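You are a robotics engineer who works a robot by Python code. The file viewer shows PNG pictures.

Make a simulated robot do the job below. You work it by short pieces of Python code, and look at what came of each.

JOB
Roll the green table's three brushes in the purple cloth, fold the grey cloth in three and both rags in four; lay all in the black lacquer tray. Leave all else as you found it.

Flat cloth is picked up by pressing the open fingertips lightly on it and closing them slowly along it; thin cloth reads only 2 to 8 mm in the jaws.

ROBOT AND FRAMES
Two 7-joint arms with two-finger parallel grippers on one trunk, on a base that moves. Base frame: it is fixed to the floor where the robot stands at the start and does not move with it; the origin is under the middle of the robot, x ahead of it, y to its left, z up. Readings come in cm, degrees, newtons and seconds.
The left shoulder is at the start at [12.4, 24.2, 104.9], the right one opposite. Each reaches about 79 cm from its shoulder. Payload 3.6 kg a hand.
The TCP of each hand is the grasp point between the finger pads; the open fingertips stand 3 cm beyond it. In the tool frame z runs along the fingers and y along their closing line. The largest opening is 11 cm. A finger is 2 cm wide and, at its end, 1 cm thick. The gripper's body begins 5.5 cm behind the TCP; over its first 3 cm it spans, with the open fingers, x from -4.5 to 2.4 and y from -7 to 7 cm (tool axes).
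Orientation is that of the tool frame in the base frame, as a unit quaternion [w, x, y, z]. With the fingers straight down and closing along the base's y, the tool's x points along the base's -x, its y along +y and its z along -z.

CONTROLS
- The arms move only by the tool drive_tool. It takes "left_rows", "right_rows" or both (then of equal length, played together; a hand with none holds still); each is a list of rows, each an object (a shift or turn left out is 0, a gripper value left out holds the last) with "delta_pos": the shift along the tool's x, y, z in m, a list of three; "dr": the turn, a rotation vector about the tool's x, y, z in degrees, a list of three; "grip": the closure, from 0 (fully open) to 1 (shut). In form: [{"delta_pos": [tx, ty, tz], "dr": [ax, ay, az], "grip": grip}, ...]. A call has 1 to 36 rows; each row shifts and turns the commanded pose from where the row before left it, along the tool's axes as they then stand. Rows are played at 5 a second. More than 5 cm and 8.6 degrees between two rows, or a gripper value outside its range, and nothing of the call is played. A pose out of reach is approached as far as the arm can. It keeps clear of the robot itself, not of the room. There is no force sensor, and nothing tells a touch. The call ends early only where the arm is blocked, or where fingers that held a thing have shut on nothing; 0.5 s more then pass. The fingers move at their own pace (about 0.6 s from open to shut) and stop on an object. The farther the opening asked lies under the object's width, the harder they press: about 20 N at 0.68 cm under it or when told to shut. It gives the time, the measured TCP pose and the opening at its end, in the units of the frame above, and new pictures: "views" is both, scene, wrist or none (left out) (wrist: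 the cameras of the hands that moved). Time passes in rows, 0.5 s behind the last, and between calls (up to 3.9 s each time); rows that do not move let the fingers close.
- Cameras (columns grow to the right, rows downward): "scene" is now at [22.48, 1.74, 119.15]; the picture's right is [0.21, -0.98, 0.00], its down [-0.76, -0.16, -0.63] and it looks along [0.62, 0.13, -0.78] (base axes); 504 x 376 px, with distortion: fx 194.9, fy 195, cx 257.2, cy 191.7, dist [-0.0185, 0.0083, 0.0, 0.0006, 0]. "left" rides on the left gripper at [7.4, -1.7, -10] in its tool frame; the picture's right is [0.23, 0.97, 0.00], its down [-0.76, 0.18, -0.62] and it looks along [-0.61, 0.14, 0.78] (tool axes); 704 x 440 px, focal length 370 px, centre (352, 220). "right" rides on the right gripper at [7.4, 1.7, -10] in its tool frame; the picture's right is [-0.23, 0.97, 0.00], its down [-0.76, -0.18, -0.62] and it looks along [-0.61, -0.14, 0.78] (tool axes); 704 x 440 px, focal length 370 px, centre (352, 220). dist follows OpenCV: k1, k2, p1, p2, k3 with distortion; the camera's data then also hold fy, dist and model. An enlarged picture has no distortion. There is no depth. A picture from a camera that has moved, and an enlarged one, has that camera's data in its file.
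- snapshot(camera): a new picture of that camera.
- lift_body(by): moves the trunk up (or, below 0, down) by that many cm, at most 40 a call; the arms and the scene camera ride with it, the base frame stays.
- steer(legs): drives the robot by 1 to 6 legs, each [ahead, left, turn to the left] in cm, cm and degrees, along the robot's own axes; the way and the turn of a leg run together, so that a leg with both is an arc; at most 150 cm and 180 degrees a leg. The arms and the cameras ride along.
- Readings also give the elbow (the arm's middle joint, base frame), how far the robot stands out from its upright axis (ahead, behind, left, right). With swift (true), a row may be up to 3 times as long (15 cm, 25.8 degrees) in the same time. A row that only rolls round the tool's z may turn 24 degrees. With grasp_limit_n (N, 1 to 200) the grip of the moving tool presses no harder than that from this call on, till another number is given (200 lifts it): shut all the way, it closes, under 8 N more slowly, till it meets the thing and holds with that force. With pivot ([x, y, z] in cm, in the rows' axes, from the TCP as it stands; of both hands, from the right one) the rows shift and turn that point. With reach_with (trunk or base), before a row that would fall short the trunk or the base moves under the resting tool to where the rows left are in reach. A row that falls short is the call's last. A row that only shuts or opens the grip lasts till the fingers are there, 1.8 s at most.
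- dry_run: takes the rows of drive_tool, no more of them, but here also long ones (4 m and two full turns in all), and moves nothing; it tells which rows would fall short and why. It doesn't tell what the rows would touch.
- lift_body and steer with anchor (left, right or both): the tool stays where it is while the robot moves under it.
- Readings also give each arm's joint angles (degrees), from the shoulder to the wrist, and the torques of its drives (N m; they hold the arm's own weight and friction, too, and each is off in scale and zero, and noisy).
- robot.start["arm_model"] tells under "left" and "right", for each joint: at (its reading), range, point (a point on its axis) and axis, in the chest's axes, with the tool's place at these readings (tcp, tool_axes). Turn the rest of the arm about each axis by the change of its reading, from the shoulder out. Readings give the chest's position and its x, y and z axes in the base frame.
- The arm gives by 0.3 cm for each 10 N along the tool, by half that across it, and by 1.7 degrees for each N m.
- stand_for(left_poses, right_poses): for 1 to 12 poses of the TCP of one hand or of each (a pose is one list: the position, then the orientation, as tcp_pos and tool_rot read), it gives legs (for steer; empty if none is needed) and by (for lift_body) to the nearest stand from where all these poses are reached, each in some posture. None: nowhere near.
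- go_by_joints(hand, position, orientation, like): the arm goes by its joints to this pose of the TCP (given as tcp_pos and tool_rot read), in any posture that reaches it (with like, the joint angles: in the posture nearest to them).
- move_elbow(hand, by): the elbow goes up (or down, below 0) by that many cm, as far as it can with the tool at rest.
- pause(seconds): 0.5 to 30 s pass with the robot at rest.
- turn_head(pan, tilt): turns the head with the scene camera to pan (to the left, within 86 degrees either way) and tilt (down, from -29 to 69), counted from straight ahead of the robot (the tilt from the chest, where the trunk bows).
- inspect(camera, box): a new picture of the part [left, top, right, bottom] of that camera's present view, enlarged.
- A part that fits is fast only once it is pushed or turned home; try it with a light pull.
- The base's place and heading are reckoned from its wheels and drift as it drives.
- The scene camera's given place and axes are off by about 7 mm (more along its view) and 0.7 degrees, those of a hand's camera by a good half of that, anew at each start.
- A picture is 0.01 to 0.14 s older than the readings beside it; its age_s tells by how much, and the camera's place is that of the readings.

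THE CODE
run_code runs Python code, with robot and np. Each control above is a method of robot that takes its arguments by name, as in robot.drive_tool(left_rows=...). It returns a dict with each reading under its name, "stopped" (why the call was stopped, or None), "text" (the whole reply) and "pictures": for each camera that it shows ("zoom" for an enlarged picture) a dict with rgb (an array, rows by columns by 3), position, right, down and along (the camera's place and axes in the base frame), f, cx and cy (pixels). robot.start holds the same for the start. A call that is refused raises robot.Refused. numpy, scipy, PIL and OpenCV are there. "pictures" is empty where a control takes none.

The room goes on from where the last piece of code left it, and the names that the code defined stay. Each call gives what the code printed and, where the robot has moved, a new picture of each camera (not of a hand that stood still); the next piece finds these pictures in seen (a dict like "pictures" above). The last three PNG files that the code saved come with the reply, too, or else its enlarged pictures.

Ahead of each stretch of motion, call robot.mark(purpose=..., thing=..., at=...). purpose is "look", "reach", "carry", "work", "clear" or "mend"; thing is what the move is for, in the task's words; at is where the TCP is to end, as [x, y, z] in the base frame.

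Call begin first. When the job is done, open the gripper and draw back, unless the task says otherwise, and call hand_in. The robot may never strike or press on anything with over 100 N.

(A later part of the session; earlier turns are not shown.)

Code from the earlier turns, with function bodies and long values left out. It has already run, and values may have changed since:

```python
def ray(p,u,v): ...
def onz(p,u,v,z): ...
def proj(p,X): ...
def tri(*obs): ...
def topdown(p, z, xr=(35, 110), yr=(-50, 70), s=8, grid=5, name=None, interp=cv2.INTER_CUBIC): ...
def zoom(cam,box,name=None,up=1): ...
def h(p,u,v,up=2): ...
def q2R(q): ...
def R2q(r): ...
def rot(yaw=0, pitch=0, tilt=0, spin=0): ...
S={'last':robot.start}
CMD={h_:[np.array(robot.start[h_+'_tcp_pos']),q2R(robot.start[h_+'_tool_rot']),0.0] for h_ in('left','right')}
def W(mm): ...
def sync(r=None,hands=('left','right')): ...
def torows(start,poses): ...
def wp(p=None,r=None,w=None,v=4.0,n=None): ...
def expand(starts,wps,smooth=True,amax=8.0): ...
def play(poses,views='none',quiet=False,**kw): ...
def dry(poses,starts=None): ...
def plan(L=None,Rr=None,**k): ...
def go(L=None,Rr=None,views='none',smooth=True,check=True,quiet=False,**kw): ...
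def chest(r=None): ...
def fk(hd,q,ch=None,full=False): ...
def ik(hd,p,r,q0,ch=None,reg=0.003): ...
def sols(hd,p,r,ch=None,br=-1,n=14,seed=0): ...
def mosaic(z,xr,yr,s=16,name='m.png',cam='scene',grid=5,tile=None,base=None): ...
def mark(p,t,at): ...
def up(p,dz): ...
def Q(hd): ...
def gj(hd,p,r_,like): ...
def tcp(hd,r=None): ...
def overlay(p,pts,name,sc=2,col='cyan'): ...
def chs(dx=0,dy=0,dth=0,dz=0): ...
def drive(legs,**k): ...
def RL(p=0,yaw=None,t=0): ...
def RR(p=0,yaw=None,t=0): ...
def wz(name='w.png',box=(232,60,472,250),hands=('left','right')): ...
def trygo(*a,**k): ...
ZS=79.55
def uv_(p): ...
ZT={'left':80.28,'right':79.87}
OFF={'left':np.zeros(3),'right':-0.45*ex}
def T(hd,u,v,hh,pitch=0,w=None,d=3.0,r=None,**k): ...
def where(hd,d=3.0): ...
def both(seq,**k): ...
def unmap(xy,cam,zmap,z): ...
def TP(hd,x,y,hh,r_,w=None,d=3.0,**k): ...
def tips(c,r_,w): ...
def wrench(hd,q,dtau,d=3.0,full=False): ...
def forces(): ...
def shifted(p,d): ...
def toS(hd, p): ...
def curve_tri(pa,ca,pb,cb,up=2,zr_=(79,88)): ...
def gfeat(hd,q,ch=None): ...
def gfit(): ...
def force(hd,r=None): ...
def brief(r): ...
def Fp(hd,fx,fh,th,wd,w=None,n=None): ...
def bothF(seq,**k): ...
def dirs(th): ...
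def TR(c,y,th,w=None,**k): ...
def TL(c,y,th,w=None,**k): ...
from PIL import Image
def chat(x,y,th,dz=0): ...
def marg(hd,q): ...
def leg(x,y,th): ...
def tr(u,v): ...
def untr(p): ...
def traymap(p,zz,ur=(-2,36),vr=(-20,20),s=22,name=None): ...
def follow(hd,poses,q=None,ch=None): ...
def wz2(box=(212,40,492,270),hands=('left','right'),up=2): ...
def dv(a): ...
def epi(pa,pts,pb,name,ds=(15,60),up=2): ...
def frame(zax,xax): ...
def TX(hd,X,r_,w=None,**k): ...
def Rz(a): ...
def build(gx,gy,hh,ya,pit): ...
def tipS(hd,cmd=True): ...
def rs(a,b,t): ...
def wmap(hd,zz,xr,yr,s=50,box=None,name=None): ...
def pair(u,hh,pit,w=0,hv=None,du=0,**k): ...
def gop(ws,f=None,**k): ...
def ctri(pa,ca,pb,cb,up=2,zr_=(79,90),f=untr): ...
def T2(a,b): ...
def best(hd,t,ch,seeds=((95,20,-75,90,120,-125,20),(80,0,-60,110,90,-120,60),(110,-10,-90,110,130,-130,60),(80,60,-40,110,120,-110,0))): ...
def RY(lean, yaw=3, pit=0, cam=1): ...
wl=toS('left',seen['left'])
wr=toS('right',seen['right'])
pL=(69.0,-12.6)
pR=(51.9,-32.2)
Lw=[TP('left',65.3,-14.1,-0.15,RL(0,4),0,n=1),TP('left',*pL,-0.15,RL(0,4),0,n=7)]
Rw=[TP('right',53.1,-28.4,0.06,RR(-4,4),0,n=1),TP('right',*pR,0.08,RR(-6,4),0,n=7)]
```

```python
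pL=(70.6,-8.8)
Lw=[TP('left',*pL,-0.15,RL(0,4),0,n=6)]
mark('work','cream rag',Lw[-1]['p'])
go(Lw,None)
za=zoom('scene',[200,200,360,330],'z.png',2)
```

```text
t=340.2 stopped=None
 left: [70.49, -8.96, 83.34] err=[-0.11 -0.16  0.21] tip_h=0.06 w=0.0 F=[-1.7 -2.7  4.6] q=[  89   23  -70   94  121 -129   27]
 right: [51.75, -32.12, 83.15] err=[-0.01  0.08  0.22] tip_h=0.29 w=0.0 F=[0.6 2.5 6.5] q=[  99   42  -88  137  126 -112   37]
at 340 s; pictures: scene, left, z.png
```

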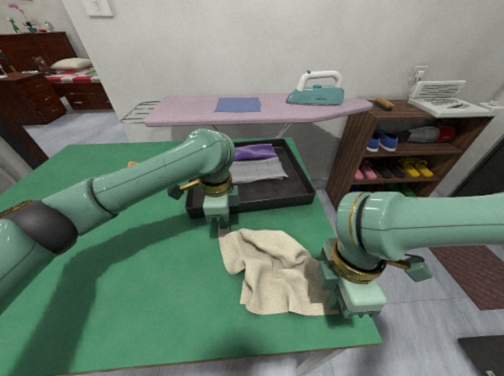

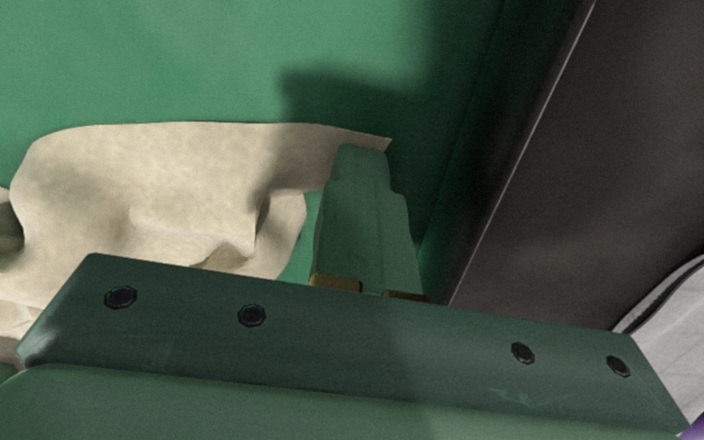

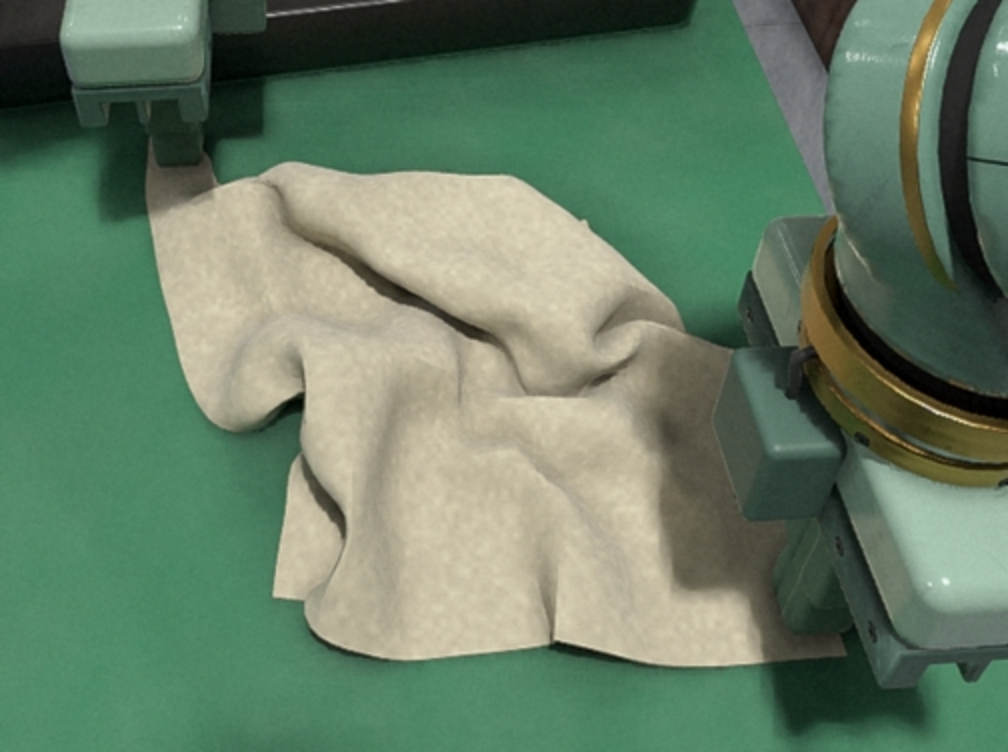

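```python
Lw=[TP('left',70,-8.9,3,RL(0,4),0,v=1.5),TP('left',61,-11,6,RL(0,4),0),TP('left',53.3,-14.6,4.0,RL(0,4),0,v=3)]
Rw=[TP('right',52.4,-32.1,3,RR(-5,4),0,v=1.5),TP('right',60,-30.5,6.5,RR(-2,4),0),TP('right',66.6,-27.2,5.0,RR(0,4),0,v=3)]
mark('reach','cream rag',Lw[-1]['p'])
go(Lw,Rw)
ps=wz2(box=(192,0,512,240))
```

```text
t=342.6 stopped=None
 left: [53.22, -14.63, 87.27] err=[-0.08 -0.03 -0.01] tip_h=3.99 w=0.0 F=[-0.2 -1.3 -1.3] q=[ 102   19  -82  126  131 -122   62]
 right: [66.11, -27.21, 87.93] err=[-0.04  0.01  0.06] tip_h=5.06 w=0.0 F=[-0.6 -0.6  0.4] q=[ 105   29  -84  106  130 -118   23]
at 343 s; pictures: scene, right, left, l.png, r.png
```

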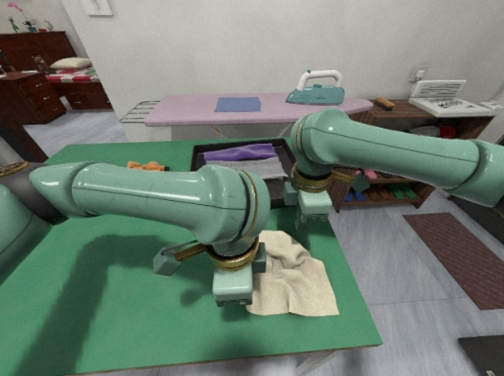

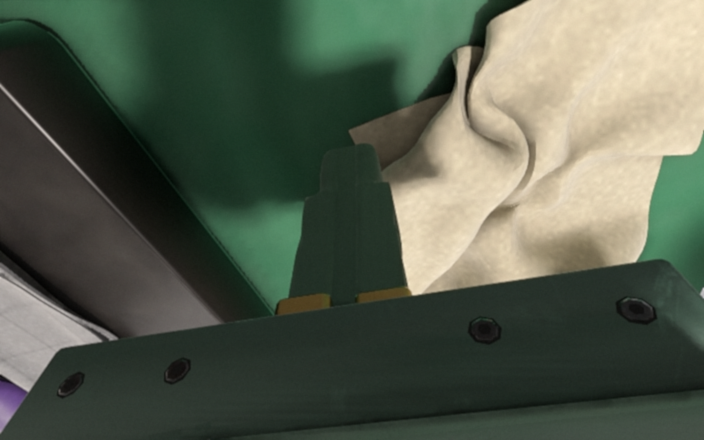

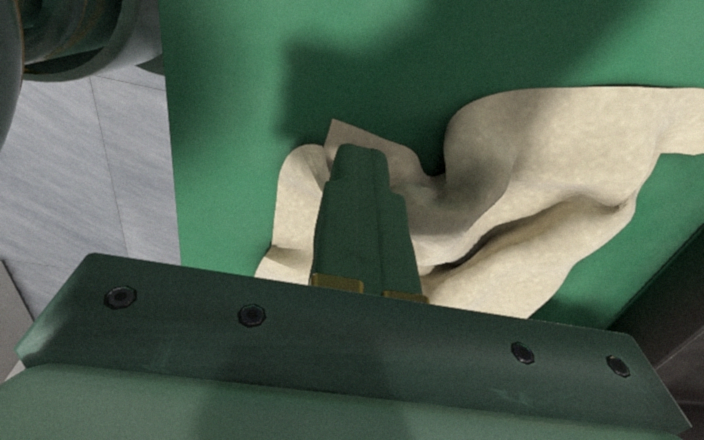

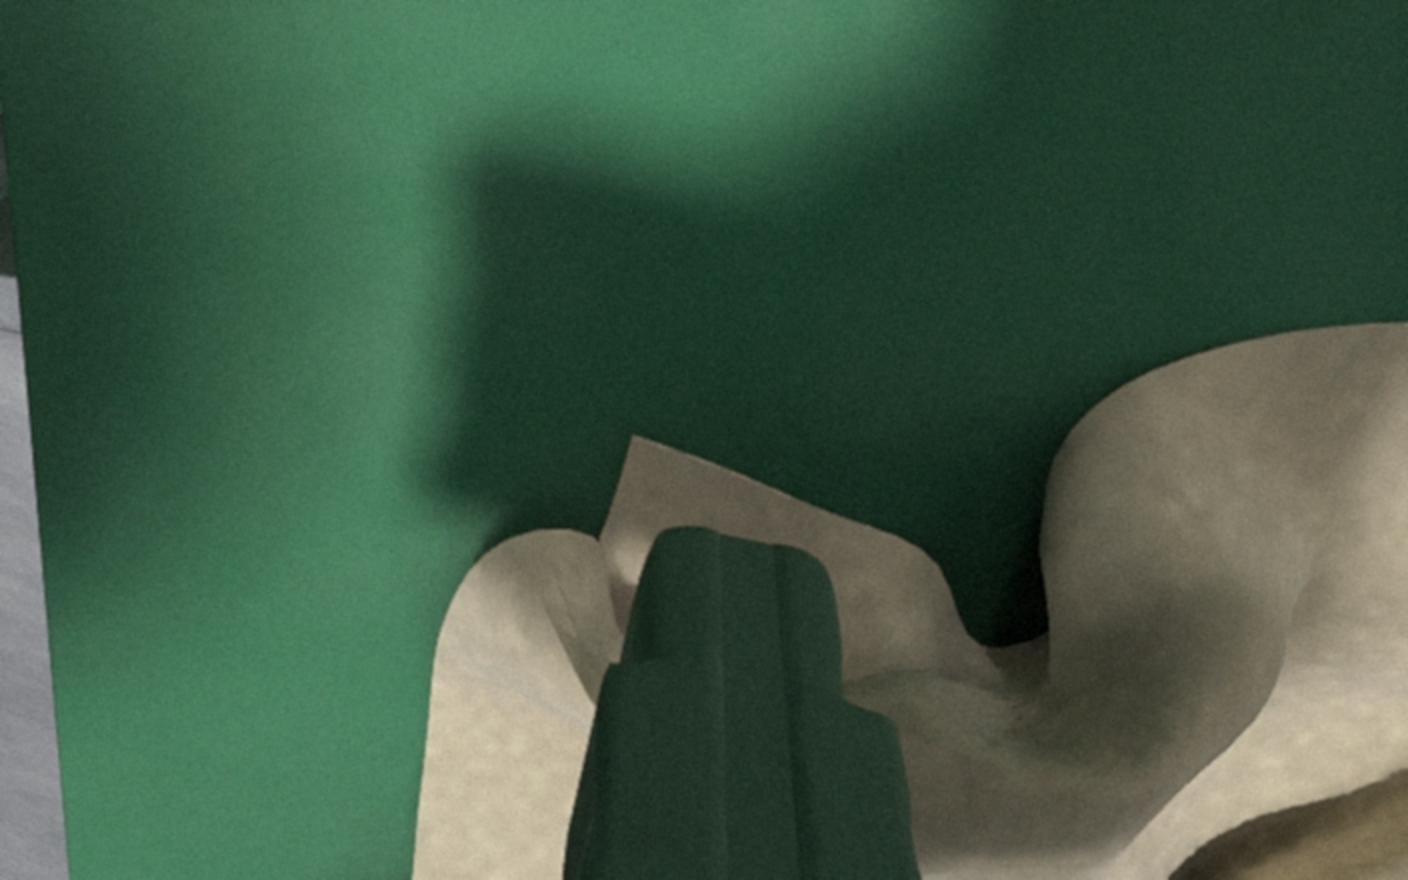

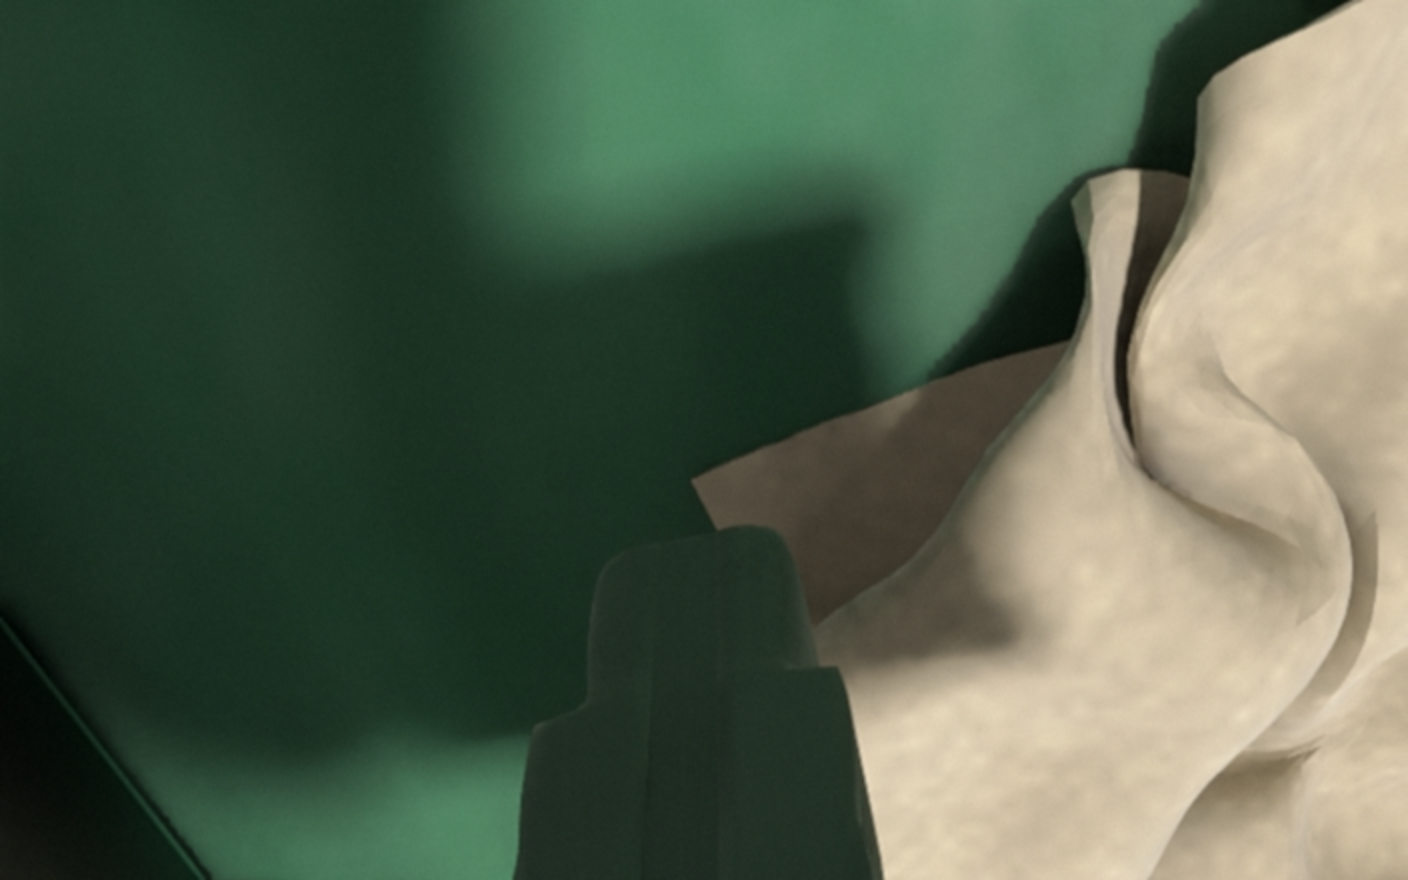

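```python
zl,zr=ps
NL=onz(*h(zl,633,435),ZS+.1);FR=onz(*h(zr,693,481),ZS+.1);print(NL,FR,onz(*h(zl,905,540),ZS+.1),onz(*h(zr,1068,342),ZS+.1))
for hh in (1,2,3): print(hh,onz(*h(zr,815,627),ZS+hh)[:2],onz(*h(zr,930,545),ZS+hh)[:2],onz(*h(zl,560,528),ZS+hh)[:2])
pL=(NL[0]+1.35,NL[1]-0.9);pR=(FR[0]-1.1,FR[1]+0.45)
Lw=[TP('left',pL[0],pL[1]+0.5,1.6,RL(0,4),0,v=1.5),TP('left',*pL,-0.2,RL(0,4),0,v=0.7)]
Rw=[TP('right',pR[0]+0.3,pR[1]-0.6,1.6,RR(0,4),0,v=1.5),TP('right',*pR,-0.08,RR(0,4),0,v=0.7)]
mark('reach','cream rag',Lw[-1]['p'])
go(Lw,Rw)
ps=wz('w.png',box=(232,50,472,230))
```

```text
[ 52.24 -14.92  79.65] [ 66.97 -26.27  79.65] [ 56.34 -15.3   79.65] [ 61.66 -27.43  79.65]
1 [ 65.51 -24.12] [ 63.76 -25.19] [ 51.59 -16.08]
2 [ 65.51 -24.73] [ 63.86 -25.73] [ 51.54 -15.56]
3 [ 65.51 -25.33] [ 63.97 -26.27] [ 51.5  -15.04]
t=344.1 stopped=None
 left: [53.51, -15.83, 83.3] err=[-0.08 -0.01  0.22] tip_h=0.02 w=0.0 F=[-0.3  3.6  7.2] q=[  95   17  -84  123  123 -122   61]
 right: [65.4, -25.92, 83.06] err=[-0.02 -0.08  0.27] tip_h=0.19 w=0.0 F=[-0.1 -3.1  4.1] q=[  98   27  -84  106  121 -116   23]
at 344 s; pictures: scene, right, left, w.png
```

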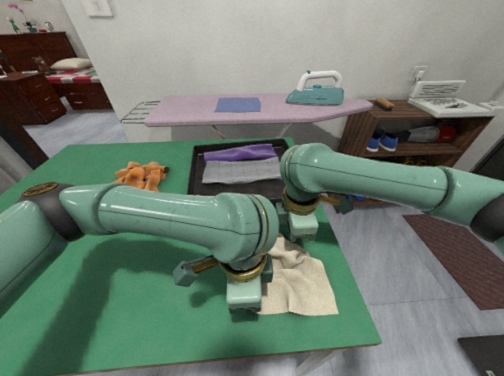

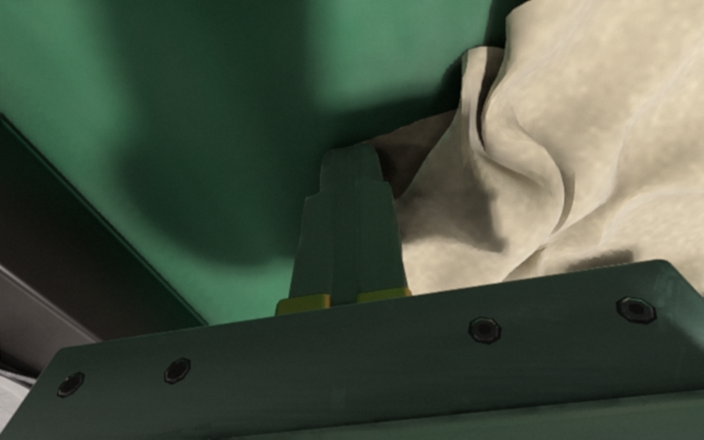

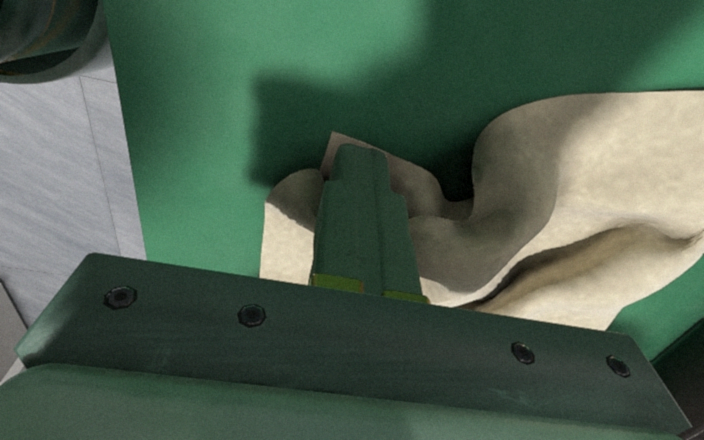

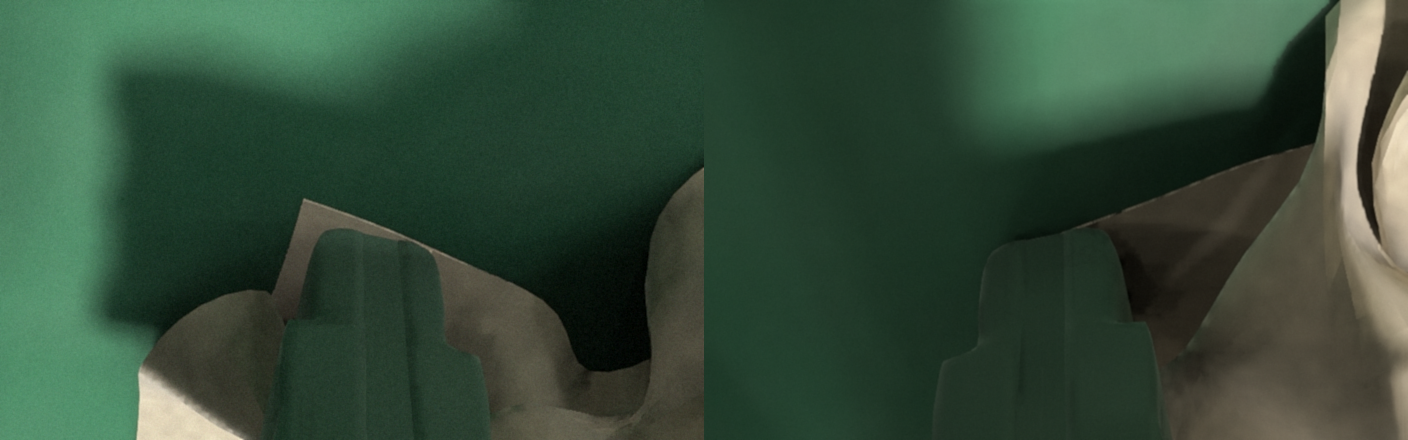

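```python
Lw=[TP('left',50.0,-10.7,-0.17,RL(0,4),0,n=11)]
Rw=[TP('right',72.7,-29.8,-0.1,RR(0,4),0,n=11)]
mark('work','cream rag',Lw[-1]['p'])
go(Lw,Rw)
za=zoom('scene',[190,200,350,330],'z.png',2)
```

```text
t=346.7 stopped=None
 left: [50.04, -10.78, 83.29] err=[ 0.04 -0.08  0.18] tip_h=0.01 w=0.0 F=[ 1.8 -2.   2.5] q=[  95   26  -85  136  123 -121   65]
 right: [72.11, -29.73, 82.98] err=[-0.14  0.09  0.21] tip_h=0.11 w=0.0 F=[-2.8  1.6  4.3] q=[  96   28  -80   92  120 -117    8]
at 347 s; pictures: scene, right, left, z.png
```

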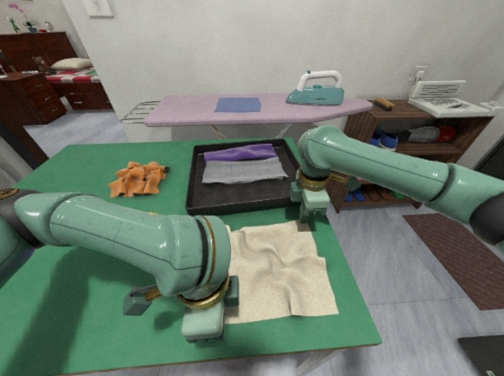

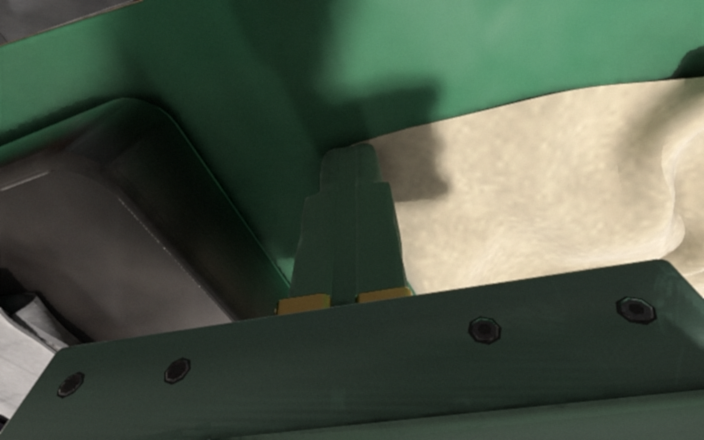

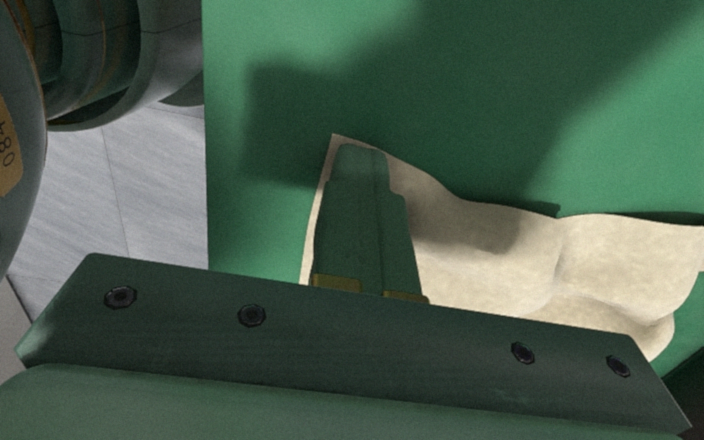

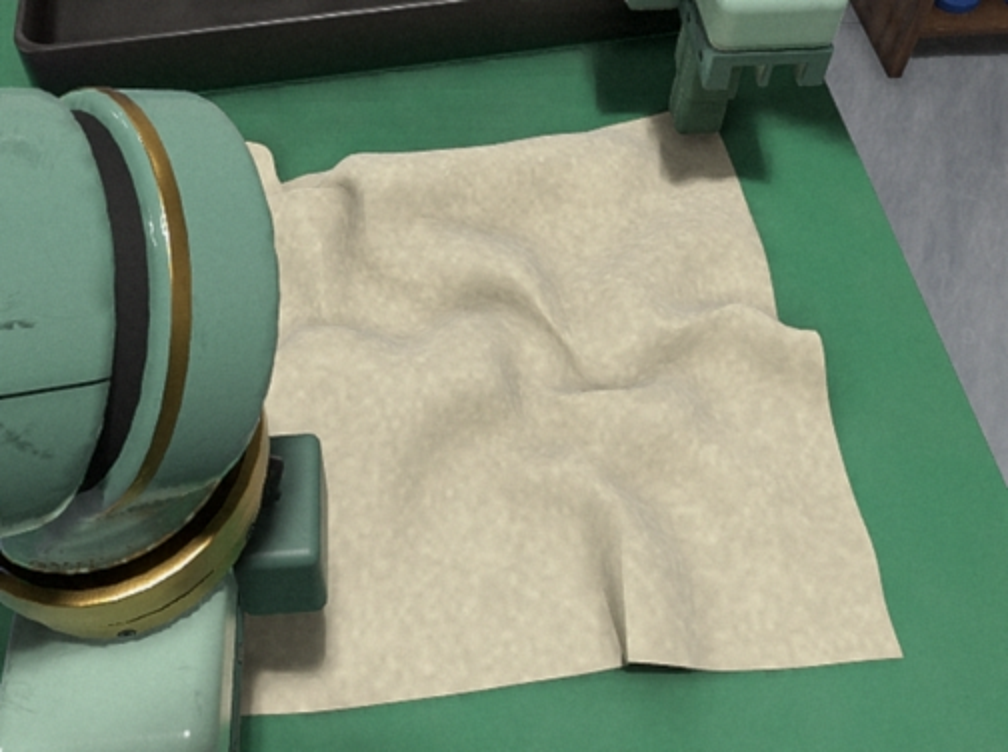

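```python
NR=onz(*h(za,903,657),ZS+.1);print(NR,onz(*h(za,625,667),ZS+.1))
Lw=[TP('left',49.6,-10.3,-0.2,RL(0,4),0,n=2)]
Rw=[TP('right',73.4,-30.5,-0.1,RR(0,4),0,n=3)]
mark('work','cream rag',Rw[-1]['p'])
go(Lw,Rw)
pR=(NR[0]+1.4,NR[1]+1.5)
Rw=[TP('right',72.8,-30.6,3,RR(0,4),0,v=1.5),TP('right',62,-31,5,RR(0,4),0),TP('right',pR[0]+0.5,pR[1],2,RR(0,4),0,v=3),TP('right',*pR,-0.05,RR(0,4),0,v=0.8)]
mark('reach','cream rag',Rw[-1]['p'])
go(None,Rw)
za=zoom('scene',[190,200,350,330],'z.png',2)
```

```text
[ 50.73 -32.93  79.65] [ 50.41 -24.01  79.65]
t=347.9 stopped=None
 left: [49.72, -10.43, 83.27] err=[ 0.12 -0.13  0.19] tip_h=-0.01 w=0.0 F=[ 3.  -3.5  5.8] q=[  95   26  -85  138  123 -121   66]
 right: [72.74, -30.41, 82.99] err=[-0.21  0.11  0.22] tip_h=0.12 w=0.0 F=[-2.8  1.6  4.6] q=[  96   28  -80   91  120 -117    7]
t=350.8 stopped=None
 left: [49.72, -10.43, 83.27] err=[ 0.12 -0.13  0.19] tip_h=-0.01 w=0.0 F=[ 2.3 -2.9  7. ] q=[  94   26  -85  137  123 -121   65]
 right: [51.63, -31.46, 83.08] err=[-0.05 -0.01  0.26] tip_h=0.21 w=0.0 F=[ 0.8 -1.6 10.1] q=[  99   41  -89  140  120 -112   42]
at 351 s; pictures: scene, right, left, z.png
```

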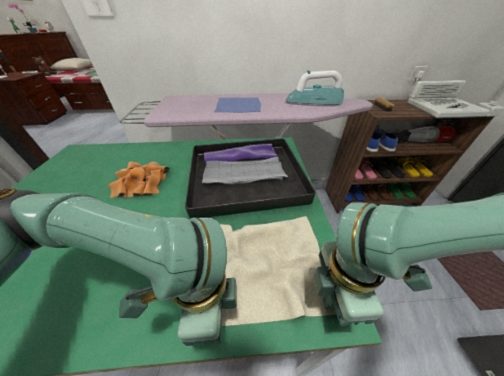

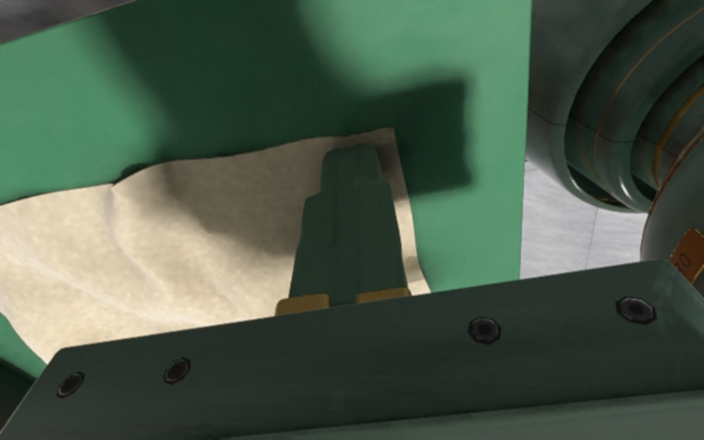

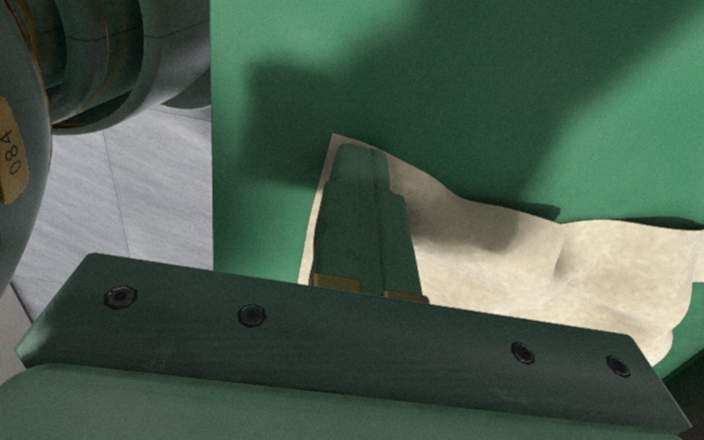

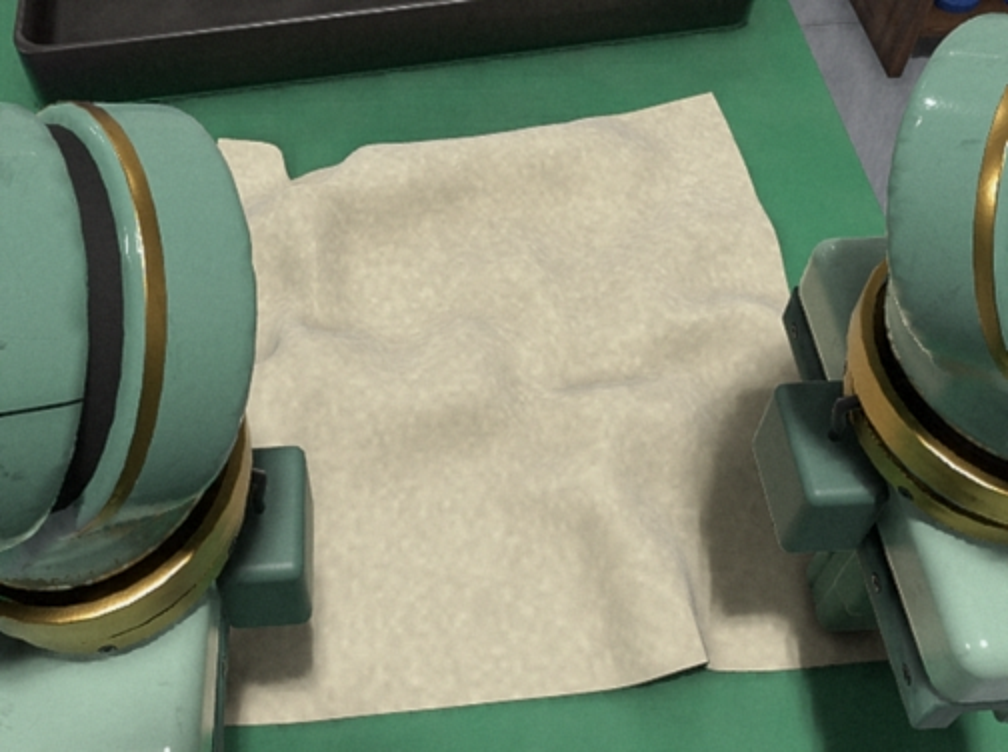

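```python
Rw=[TP('right',51.9,-32.75,0.03,RR(0,4),0,n=3)]
mark('work','cream rag',Rw[-1]['p'])
go(None,Rw)
Lw=[TP('left',50.0,-10.3,2.5,RL(0,4),0,v=1.5),TP('left',60,-9.3,6.5,RL(0,6),5.5,v=3)]
Rw=[TP('right',52.3,-32.7,2.5,RR(0,4),0,v=1.5),TP('right',62.6,-31.5,6.5,RR(0,6),5.5,v=3)]
mark('reach','cream rag',Lw[-1]['p'])
go(Lw,Rw)
m=mosaic(ZS+0.1,(44,78),(-39,-3),s=22,name='s.png',tile=110)
Image.fromarray(np.hstack([wmap('left',ZS+.1,(45,77),(-22,-4),27),wmap('right',ZS+.1,(45,77),(-39,-21),27)])).save('m.png')
```

```text
t=351.7 stopped=None
 left: [49.71, -10.41, 83.27] err=[ 0.11 -0.11  0.19] tip_h=-0.01 w=0.0 F=[ 2.3 -3.3  6.9] q=[  94   26  -85  137  123 -121   65]
 right: [51.35, -32.66, 83.08] err=[-0.1   0.11  0.18] tip_h=0.21 w=0.0 F=[0.1 2.8 4.6] q=[  99   44  -88  142  120 -112   41]
t=354.2 stopped=None
 left: [59.89, -9.34, 89.75] err=[-0.11 -0.04 -0.03] tip_h=6.47 w=5.5 F=[-0.4  0.4  1. ] q=[ 103   29  -77  119  136 -126   50]
 right: [62.04, -31.49, 89.41] err=[-0.11  0.03  0.04] tip_h=6.54 w=5.49 F=[-0.3  0.1  0.8] q=[ 107   39  -83  119  134 -118   25]
at 354 s; pictures: scene, right, left, s.png, m.png
```

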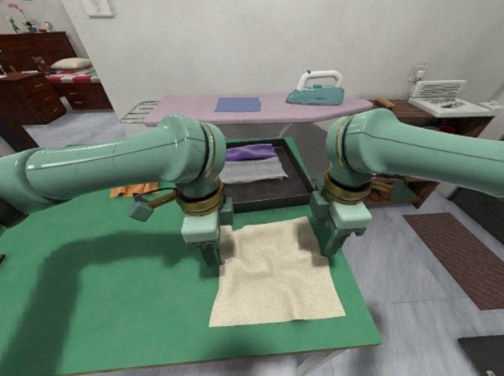

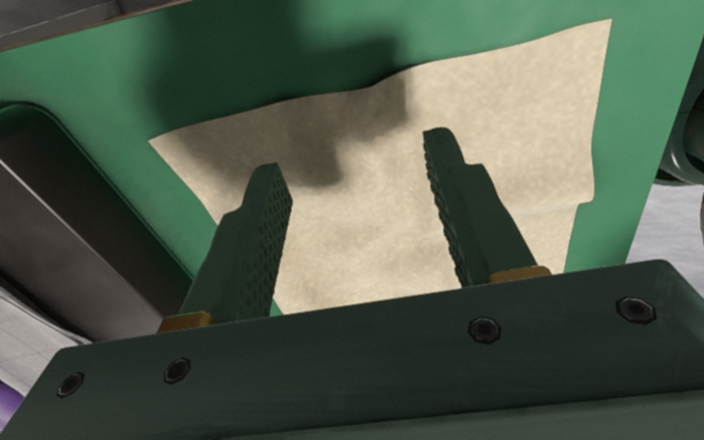

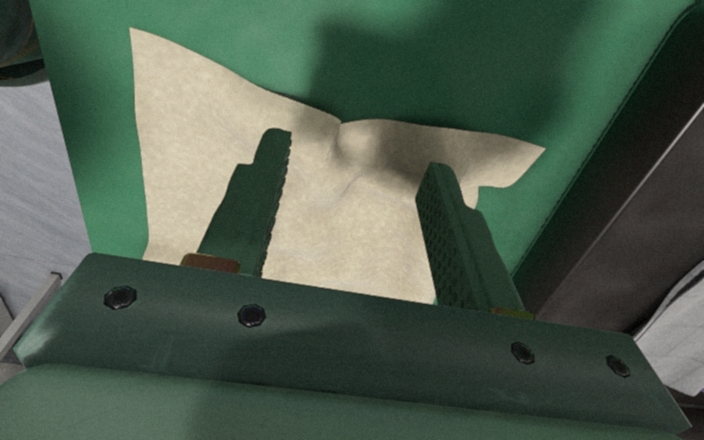

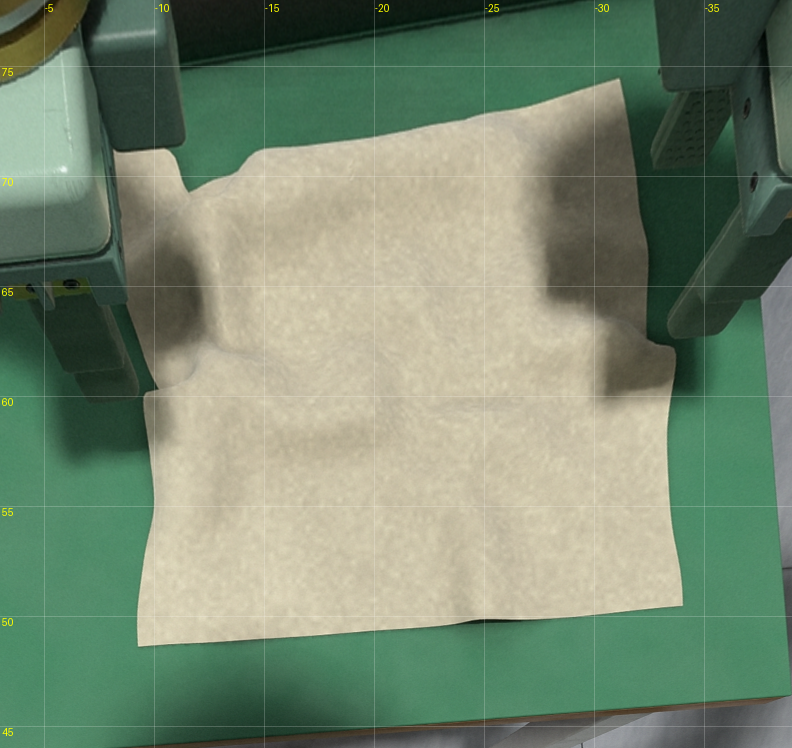

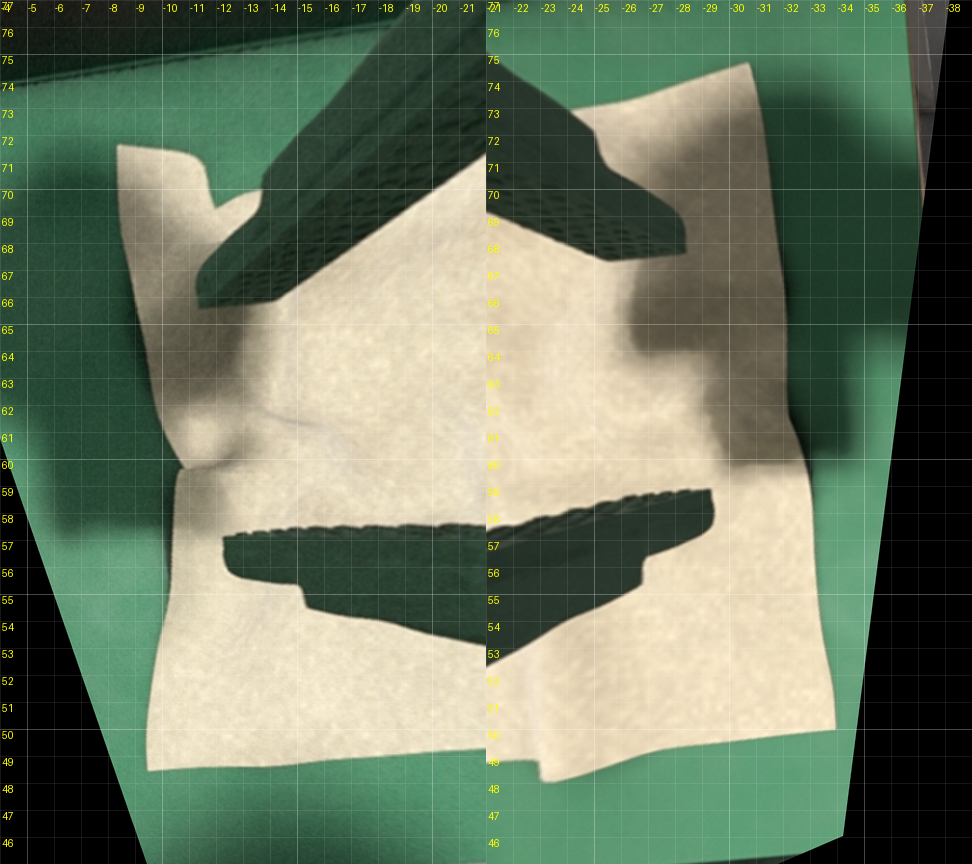

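```python
pl=(60.1,-12.0);pr=(62.1,-30.4);YA=6
Lw=[TP('left',*pl,1.5,RL(0,YA),5.5,v=2.0),TP('left',*pl,-0.36,RL(0,YA),5.5,v=0.7)]
Rw=[TP('right',*pr,1.5,RR(0,YA),5.5,v=2.0),TP('right',*pr,-0.22,RR(0,YA),5.5,v=0.7)]
mark('reach','cream rag',Lw[-1]['p'])
go(Lw,Rw)
Lw=[TP('left',*pl,-0.26,RL(0,YA),2.8,n=6)]
Rw=[TP('right',*pr,-0.14,RR(0,YA),2.8,n=6)]
mark('work','cream rag',Lw[-1]['p'])
trygo(Lw,Rw,smooth=False)
ps=wz('w.png',box=(212,50,492,260))
```

```text
t=355.7 stopped=None
 left: [60.02, -12.06, 83.32] err=[-0.08 -0.06  0.4 ] tip_h=0.04 w=5.5 F=[ 1.2  1.3 10.3] q=[  92   24  -79  116  123 -125   49]
 right: [61.54, -30.42, 83.04] err=[-0.11  0.    0.39] tip_h=0.17 w=5.49 F=[-0.7 -1.1  9.2] q=[  97   37  -84  119  121 -115   24]
STOPPED clock: 357.5
left_tcp_pos: [60.06, -12.1, 83.34]
left_tool_rot: [0.0, 0.668, 0.744, 0.002]
left_grip_width: 4.16
left_joint angles: [92.5, 23.8, -79.3, 115.6, 123.4, -124.6, 49.2]
left_joint torques: [12.32, 0.63, 6.69, 1.03, -0.07, 0.07, 0.03]
left_elbow: [56.9, 16.31, 97.88]
right_tcp_pos: [61.55, -30.38, 83.06]
right_tool_rot: [0.001, 0.743, -0.67, 0.001]
right_grip_width: 4.02
right_joint angles: [97.1, 36.8, -84.0, 119.1, 121.3, -115.1, 24.1]
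right_joint torques: [10.15, 0.66, 6.4, 0.01, -0.07, 0.1, 0.18]
right_elbow: [54.63, -58.4, 100.49]
left joints allow a turn about the tool's z of: [240.0, -180.0]
right joints allow a turn about the tool's z of: [180.0, -220.0]
trunk travel left (down, up): [-16.7, 59.6]
robot x, y, heading: [15.75, -17.7, 0.2]
stands out: [52.0, 32.0, 40.0, 47.0]
chest position: [26.21, -17.95, 105.34]
chest axes: [[0.9564, 0.0028, -0.292], [-0.003, 1.0, 0.0], [0.292, 0.0008, 0.9564]]
head pan, tilt: [0.1, 42.0]
stopped in row 3 (left hand): the held thing left the tool; the commanded pose is now the measured one
at 357 s; pictures: scene, right, left, w.png
```

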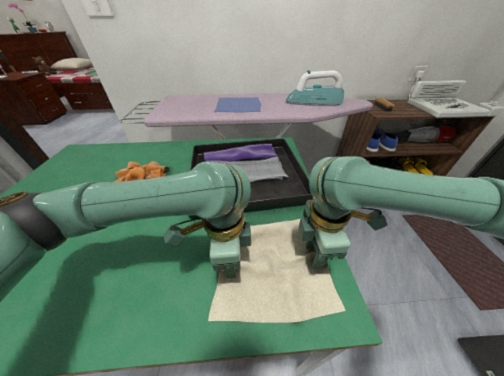

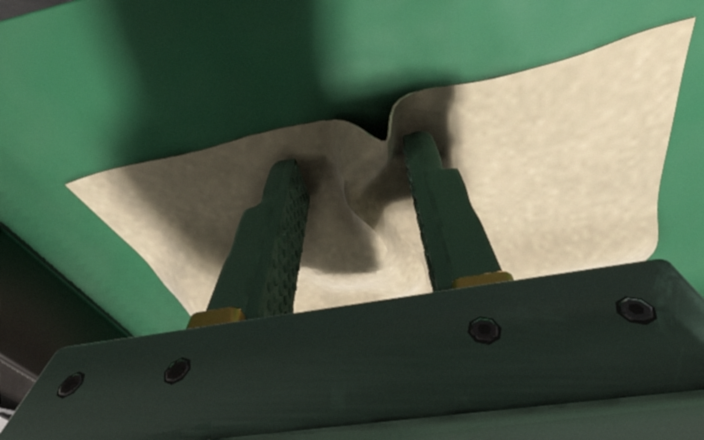

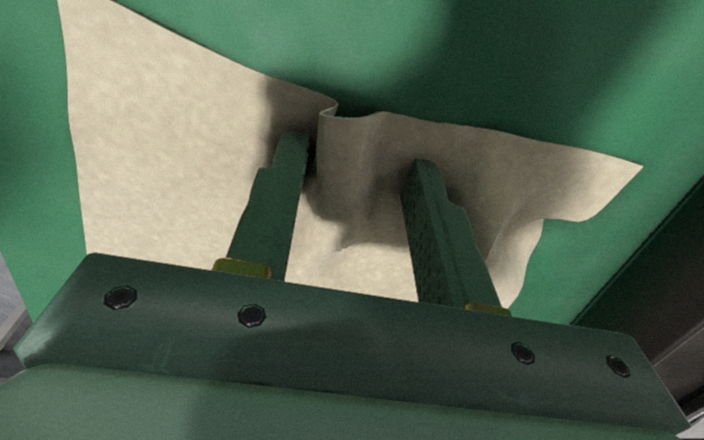

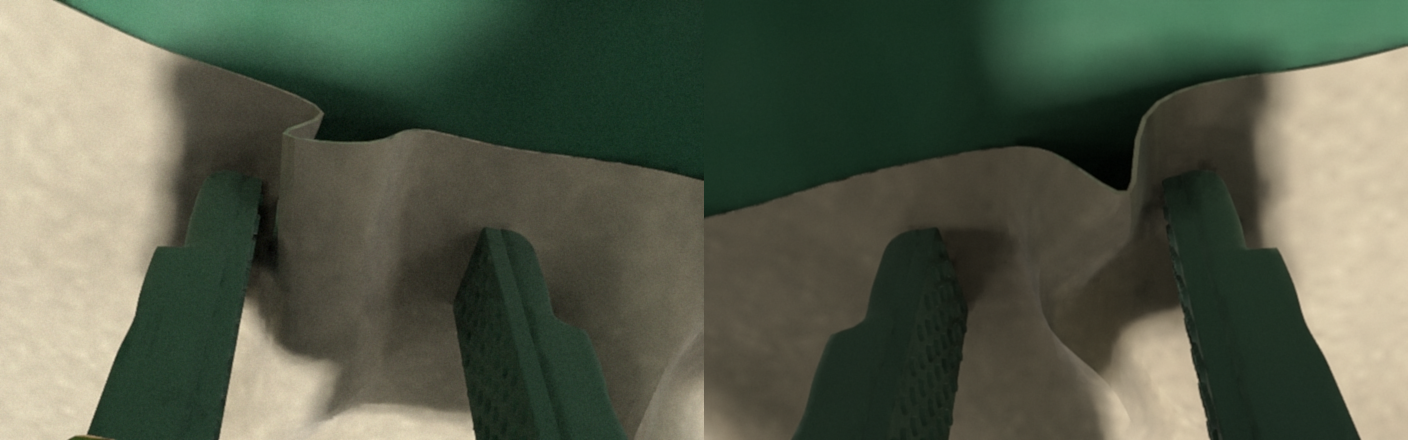

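```python
CMD['left'][2]=W(4.1);CMD['right'][2]=W(4.0)
def pinch_on(pl,pr,ya,hl,hr,w0=None):
    for i in range(4):
        wl_,wr_=S['last']['left_grip_width'],S['last']['right_grip_width']
        if max(wl_,wr_)<0.6: break
        CMD['left'][2]=W(wl_);CMD['right'][2]=W(wr_);n=max(2,int(max(wl_,wr_)/0.55))
        Lw=[TP('left',*pl,hl,RL(0,ya),wl_-0.1,n=1),TP('left',*pl,hl+0.1,RL(0,ya),0.8,n=n),TP('left',*pl,hl+0.25,RL(0,ya),0,n=3)]
        Rw=[TP('right',*pr,hr,RR(0,ya),wr_-0.1,n=1),TP('right',*pr,hr+0.1,RR(0,ya),0.8,n=n),TP('right',*pr,hr+0.25,RR(0,ya),0,n=3)]
        import io,contextlib
        b=io.StringIO()
        with contextlib.redirect_stdout(b): r=trygo(Lw,Rw,smooth=False)
        brief(r)
pinch_on(pl,pr,YA,-0.26,-0.13)
Lw=[TP('left',pl[0],pl[1]+0.3,3,RL(0,YA),0,v=1.5)];Rw=[TP('right',pr[0],pr[1]-0.3,3,RR(0,YA),0,v=1.5)]
trygo(Lw,Rw)
ps=wz('w.png',box=(212,30,492,240))
za=zoom('scene',[190,200,350,330],'z.png',2)
```

```text
t=360.1 stopped=None
 left: [60.15, -12.04, 83.32] err=[ 0.05 -0.04  0.05] tip_h=0.04 w=1.27 F=[-0.7 -0.7  2.7] q=[  92   24  -79  115  124 -124   49]
 right: [61.63, -30.39, 83.06] err=[-0.02  0.03  0.07] tip_h=0.19 w=1.14 F=[-1.6  1.2  4.4] q=[  97   37  -84  119  121 -115   23]
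t=361.8 stopped=None
 left: [60.13, -12.05, 83.33] err=[ 0.03 -0.05  0.06] tip_h=0.05 w=1.23 F=[-1.   0.4  3.7] q=[  93   24  -79  116  123 -124   49]
 right: [61.63, -30.37, 83.06] err=[-0.02  0.05  0.07] tip_h=0.19 w=1.1 F=[-1.   0.2  2.8] q=[  97   37  -84  119  121 -115   23]
t=363.3 stopped=None
 left: [60.13, -12.05, 83.32] err=[ 0.03 -0.05  0.05] tip_h=0.04 w=1.27 F=[-0.5 -0.2  2.6] q=[  93   24  -79  116  123 -124   49]
 right: [61.61, -30.36, 83.06] err=[-0.04  0.06  0.07] tip_h=0.19 w=1.1 F=[-1.   0.2  3.6] q=[  97   37  -84  119  121 -115   24]
t=365.0 stopped=None
 left: [60.16, -12.05, 83.33] err=[ 0.06 -0.05  0.06] tip_h=0.05 w=1.22 F=[-0.5  0.9  2.8] q=[  93   24  -79  115  123 -124   48]
 right: [61.61, -30.36, 83.06] err=[-0.04  0.06  0.07] tip_h=0.19 w=1.1 F=[-0.5  0.2  3.2] q=[  97   37  -84  119  121 -115   24]
t=366.2 stopped=None
 left: [60.13, -11.69, 86.21] err=[ 0.03  0.01 -0.07] tip_h=2.93 w=1.14 F=[-0.1  0.6  0.8] q=[  98   25  -79  116  129 -124   50]
 right: [61.66, -30.72, 85.76] err=[ 0.01  0.   -0.11] tip_h=2.89 w=1.07 F=[-0.7 -0.3  0.4] q=[ 102   38  -84  120  126 -116   25]
at 366 s; pictures: scene, right, left, w.png, z.png
```

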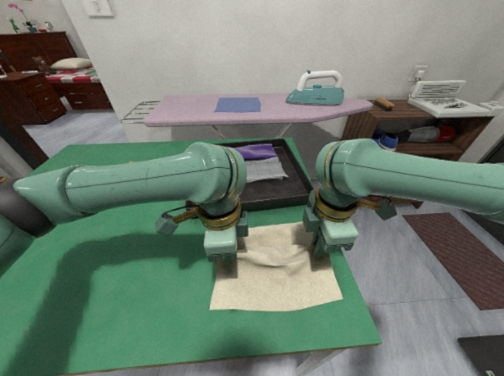

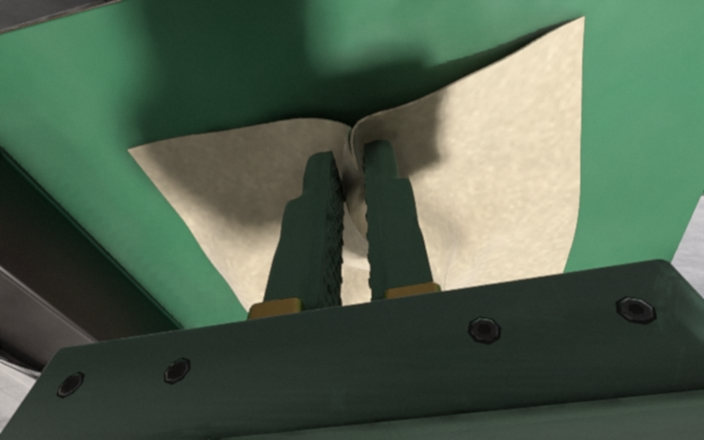

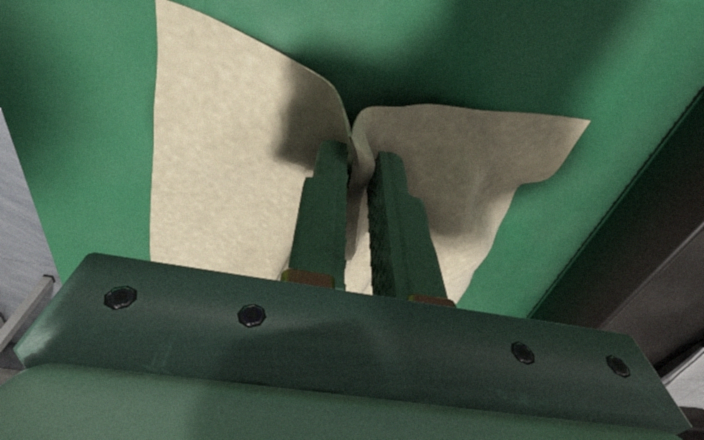

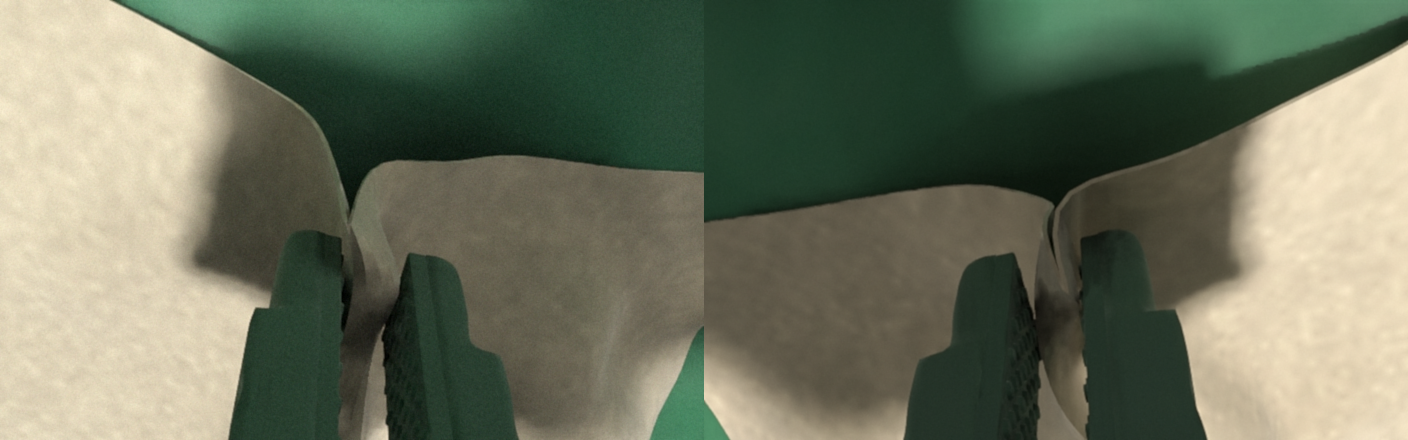

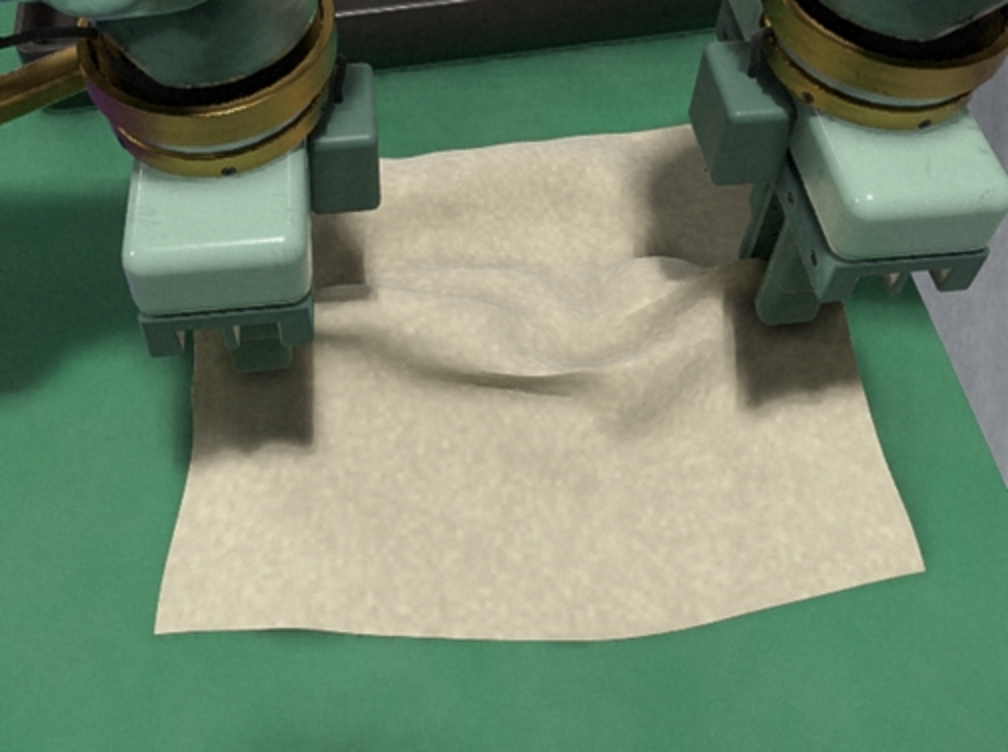

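```python
print(OFF,ZT,ZS)
brief(S['last'])
m=mosaic(ZS,(42,112),(-48,40),s=11,name='m.png')
Image.fromarray(robot.snapshot(camera='left')['pictures']['left']['rgb']).save('l.png')
Image.fromarray(robot.snapshot(camera='right')['pictures']['right']['rgb']).save('r.png')
```

```text
{'left': array([0., 0., 0.]), 'right': array([-0.45, -0.02, -0.  ])} {'left': 80.28, 'right': 79.87} 79.55
t=366.2 stopped=None
 left: [60.13, -11.69, 86.21] err=[ 0.03  0.01 -0.07] tip_h=2.93 w=1.14 F=[-0.1  0.6  0.8] q=[  98   25  -79  116  129 -124   50]
 right: [61.66, -30.72, 85.76] err=[ 0.01  0.   -0.11] tip_h=2.89 w=1.07 F=[-0.7 -0.3  0.4] q=[ 102   38  -84  120  126 -116   25]
at 366 s; pictures: m.png, l.png, r.png
```

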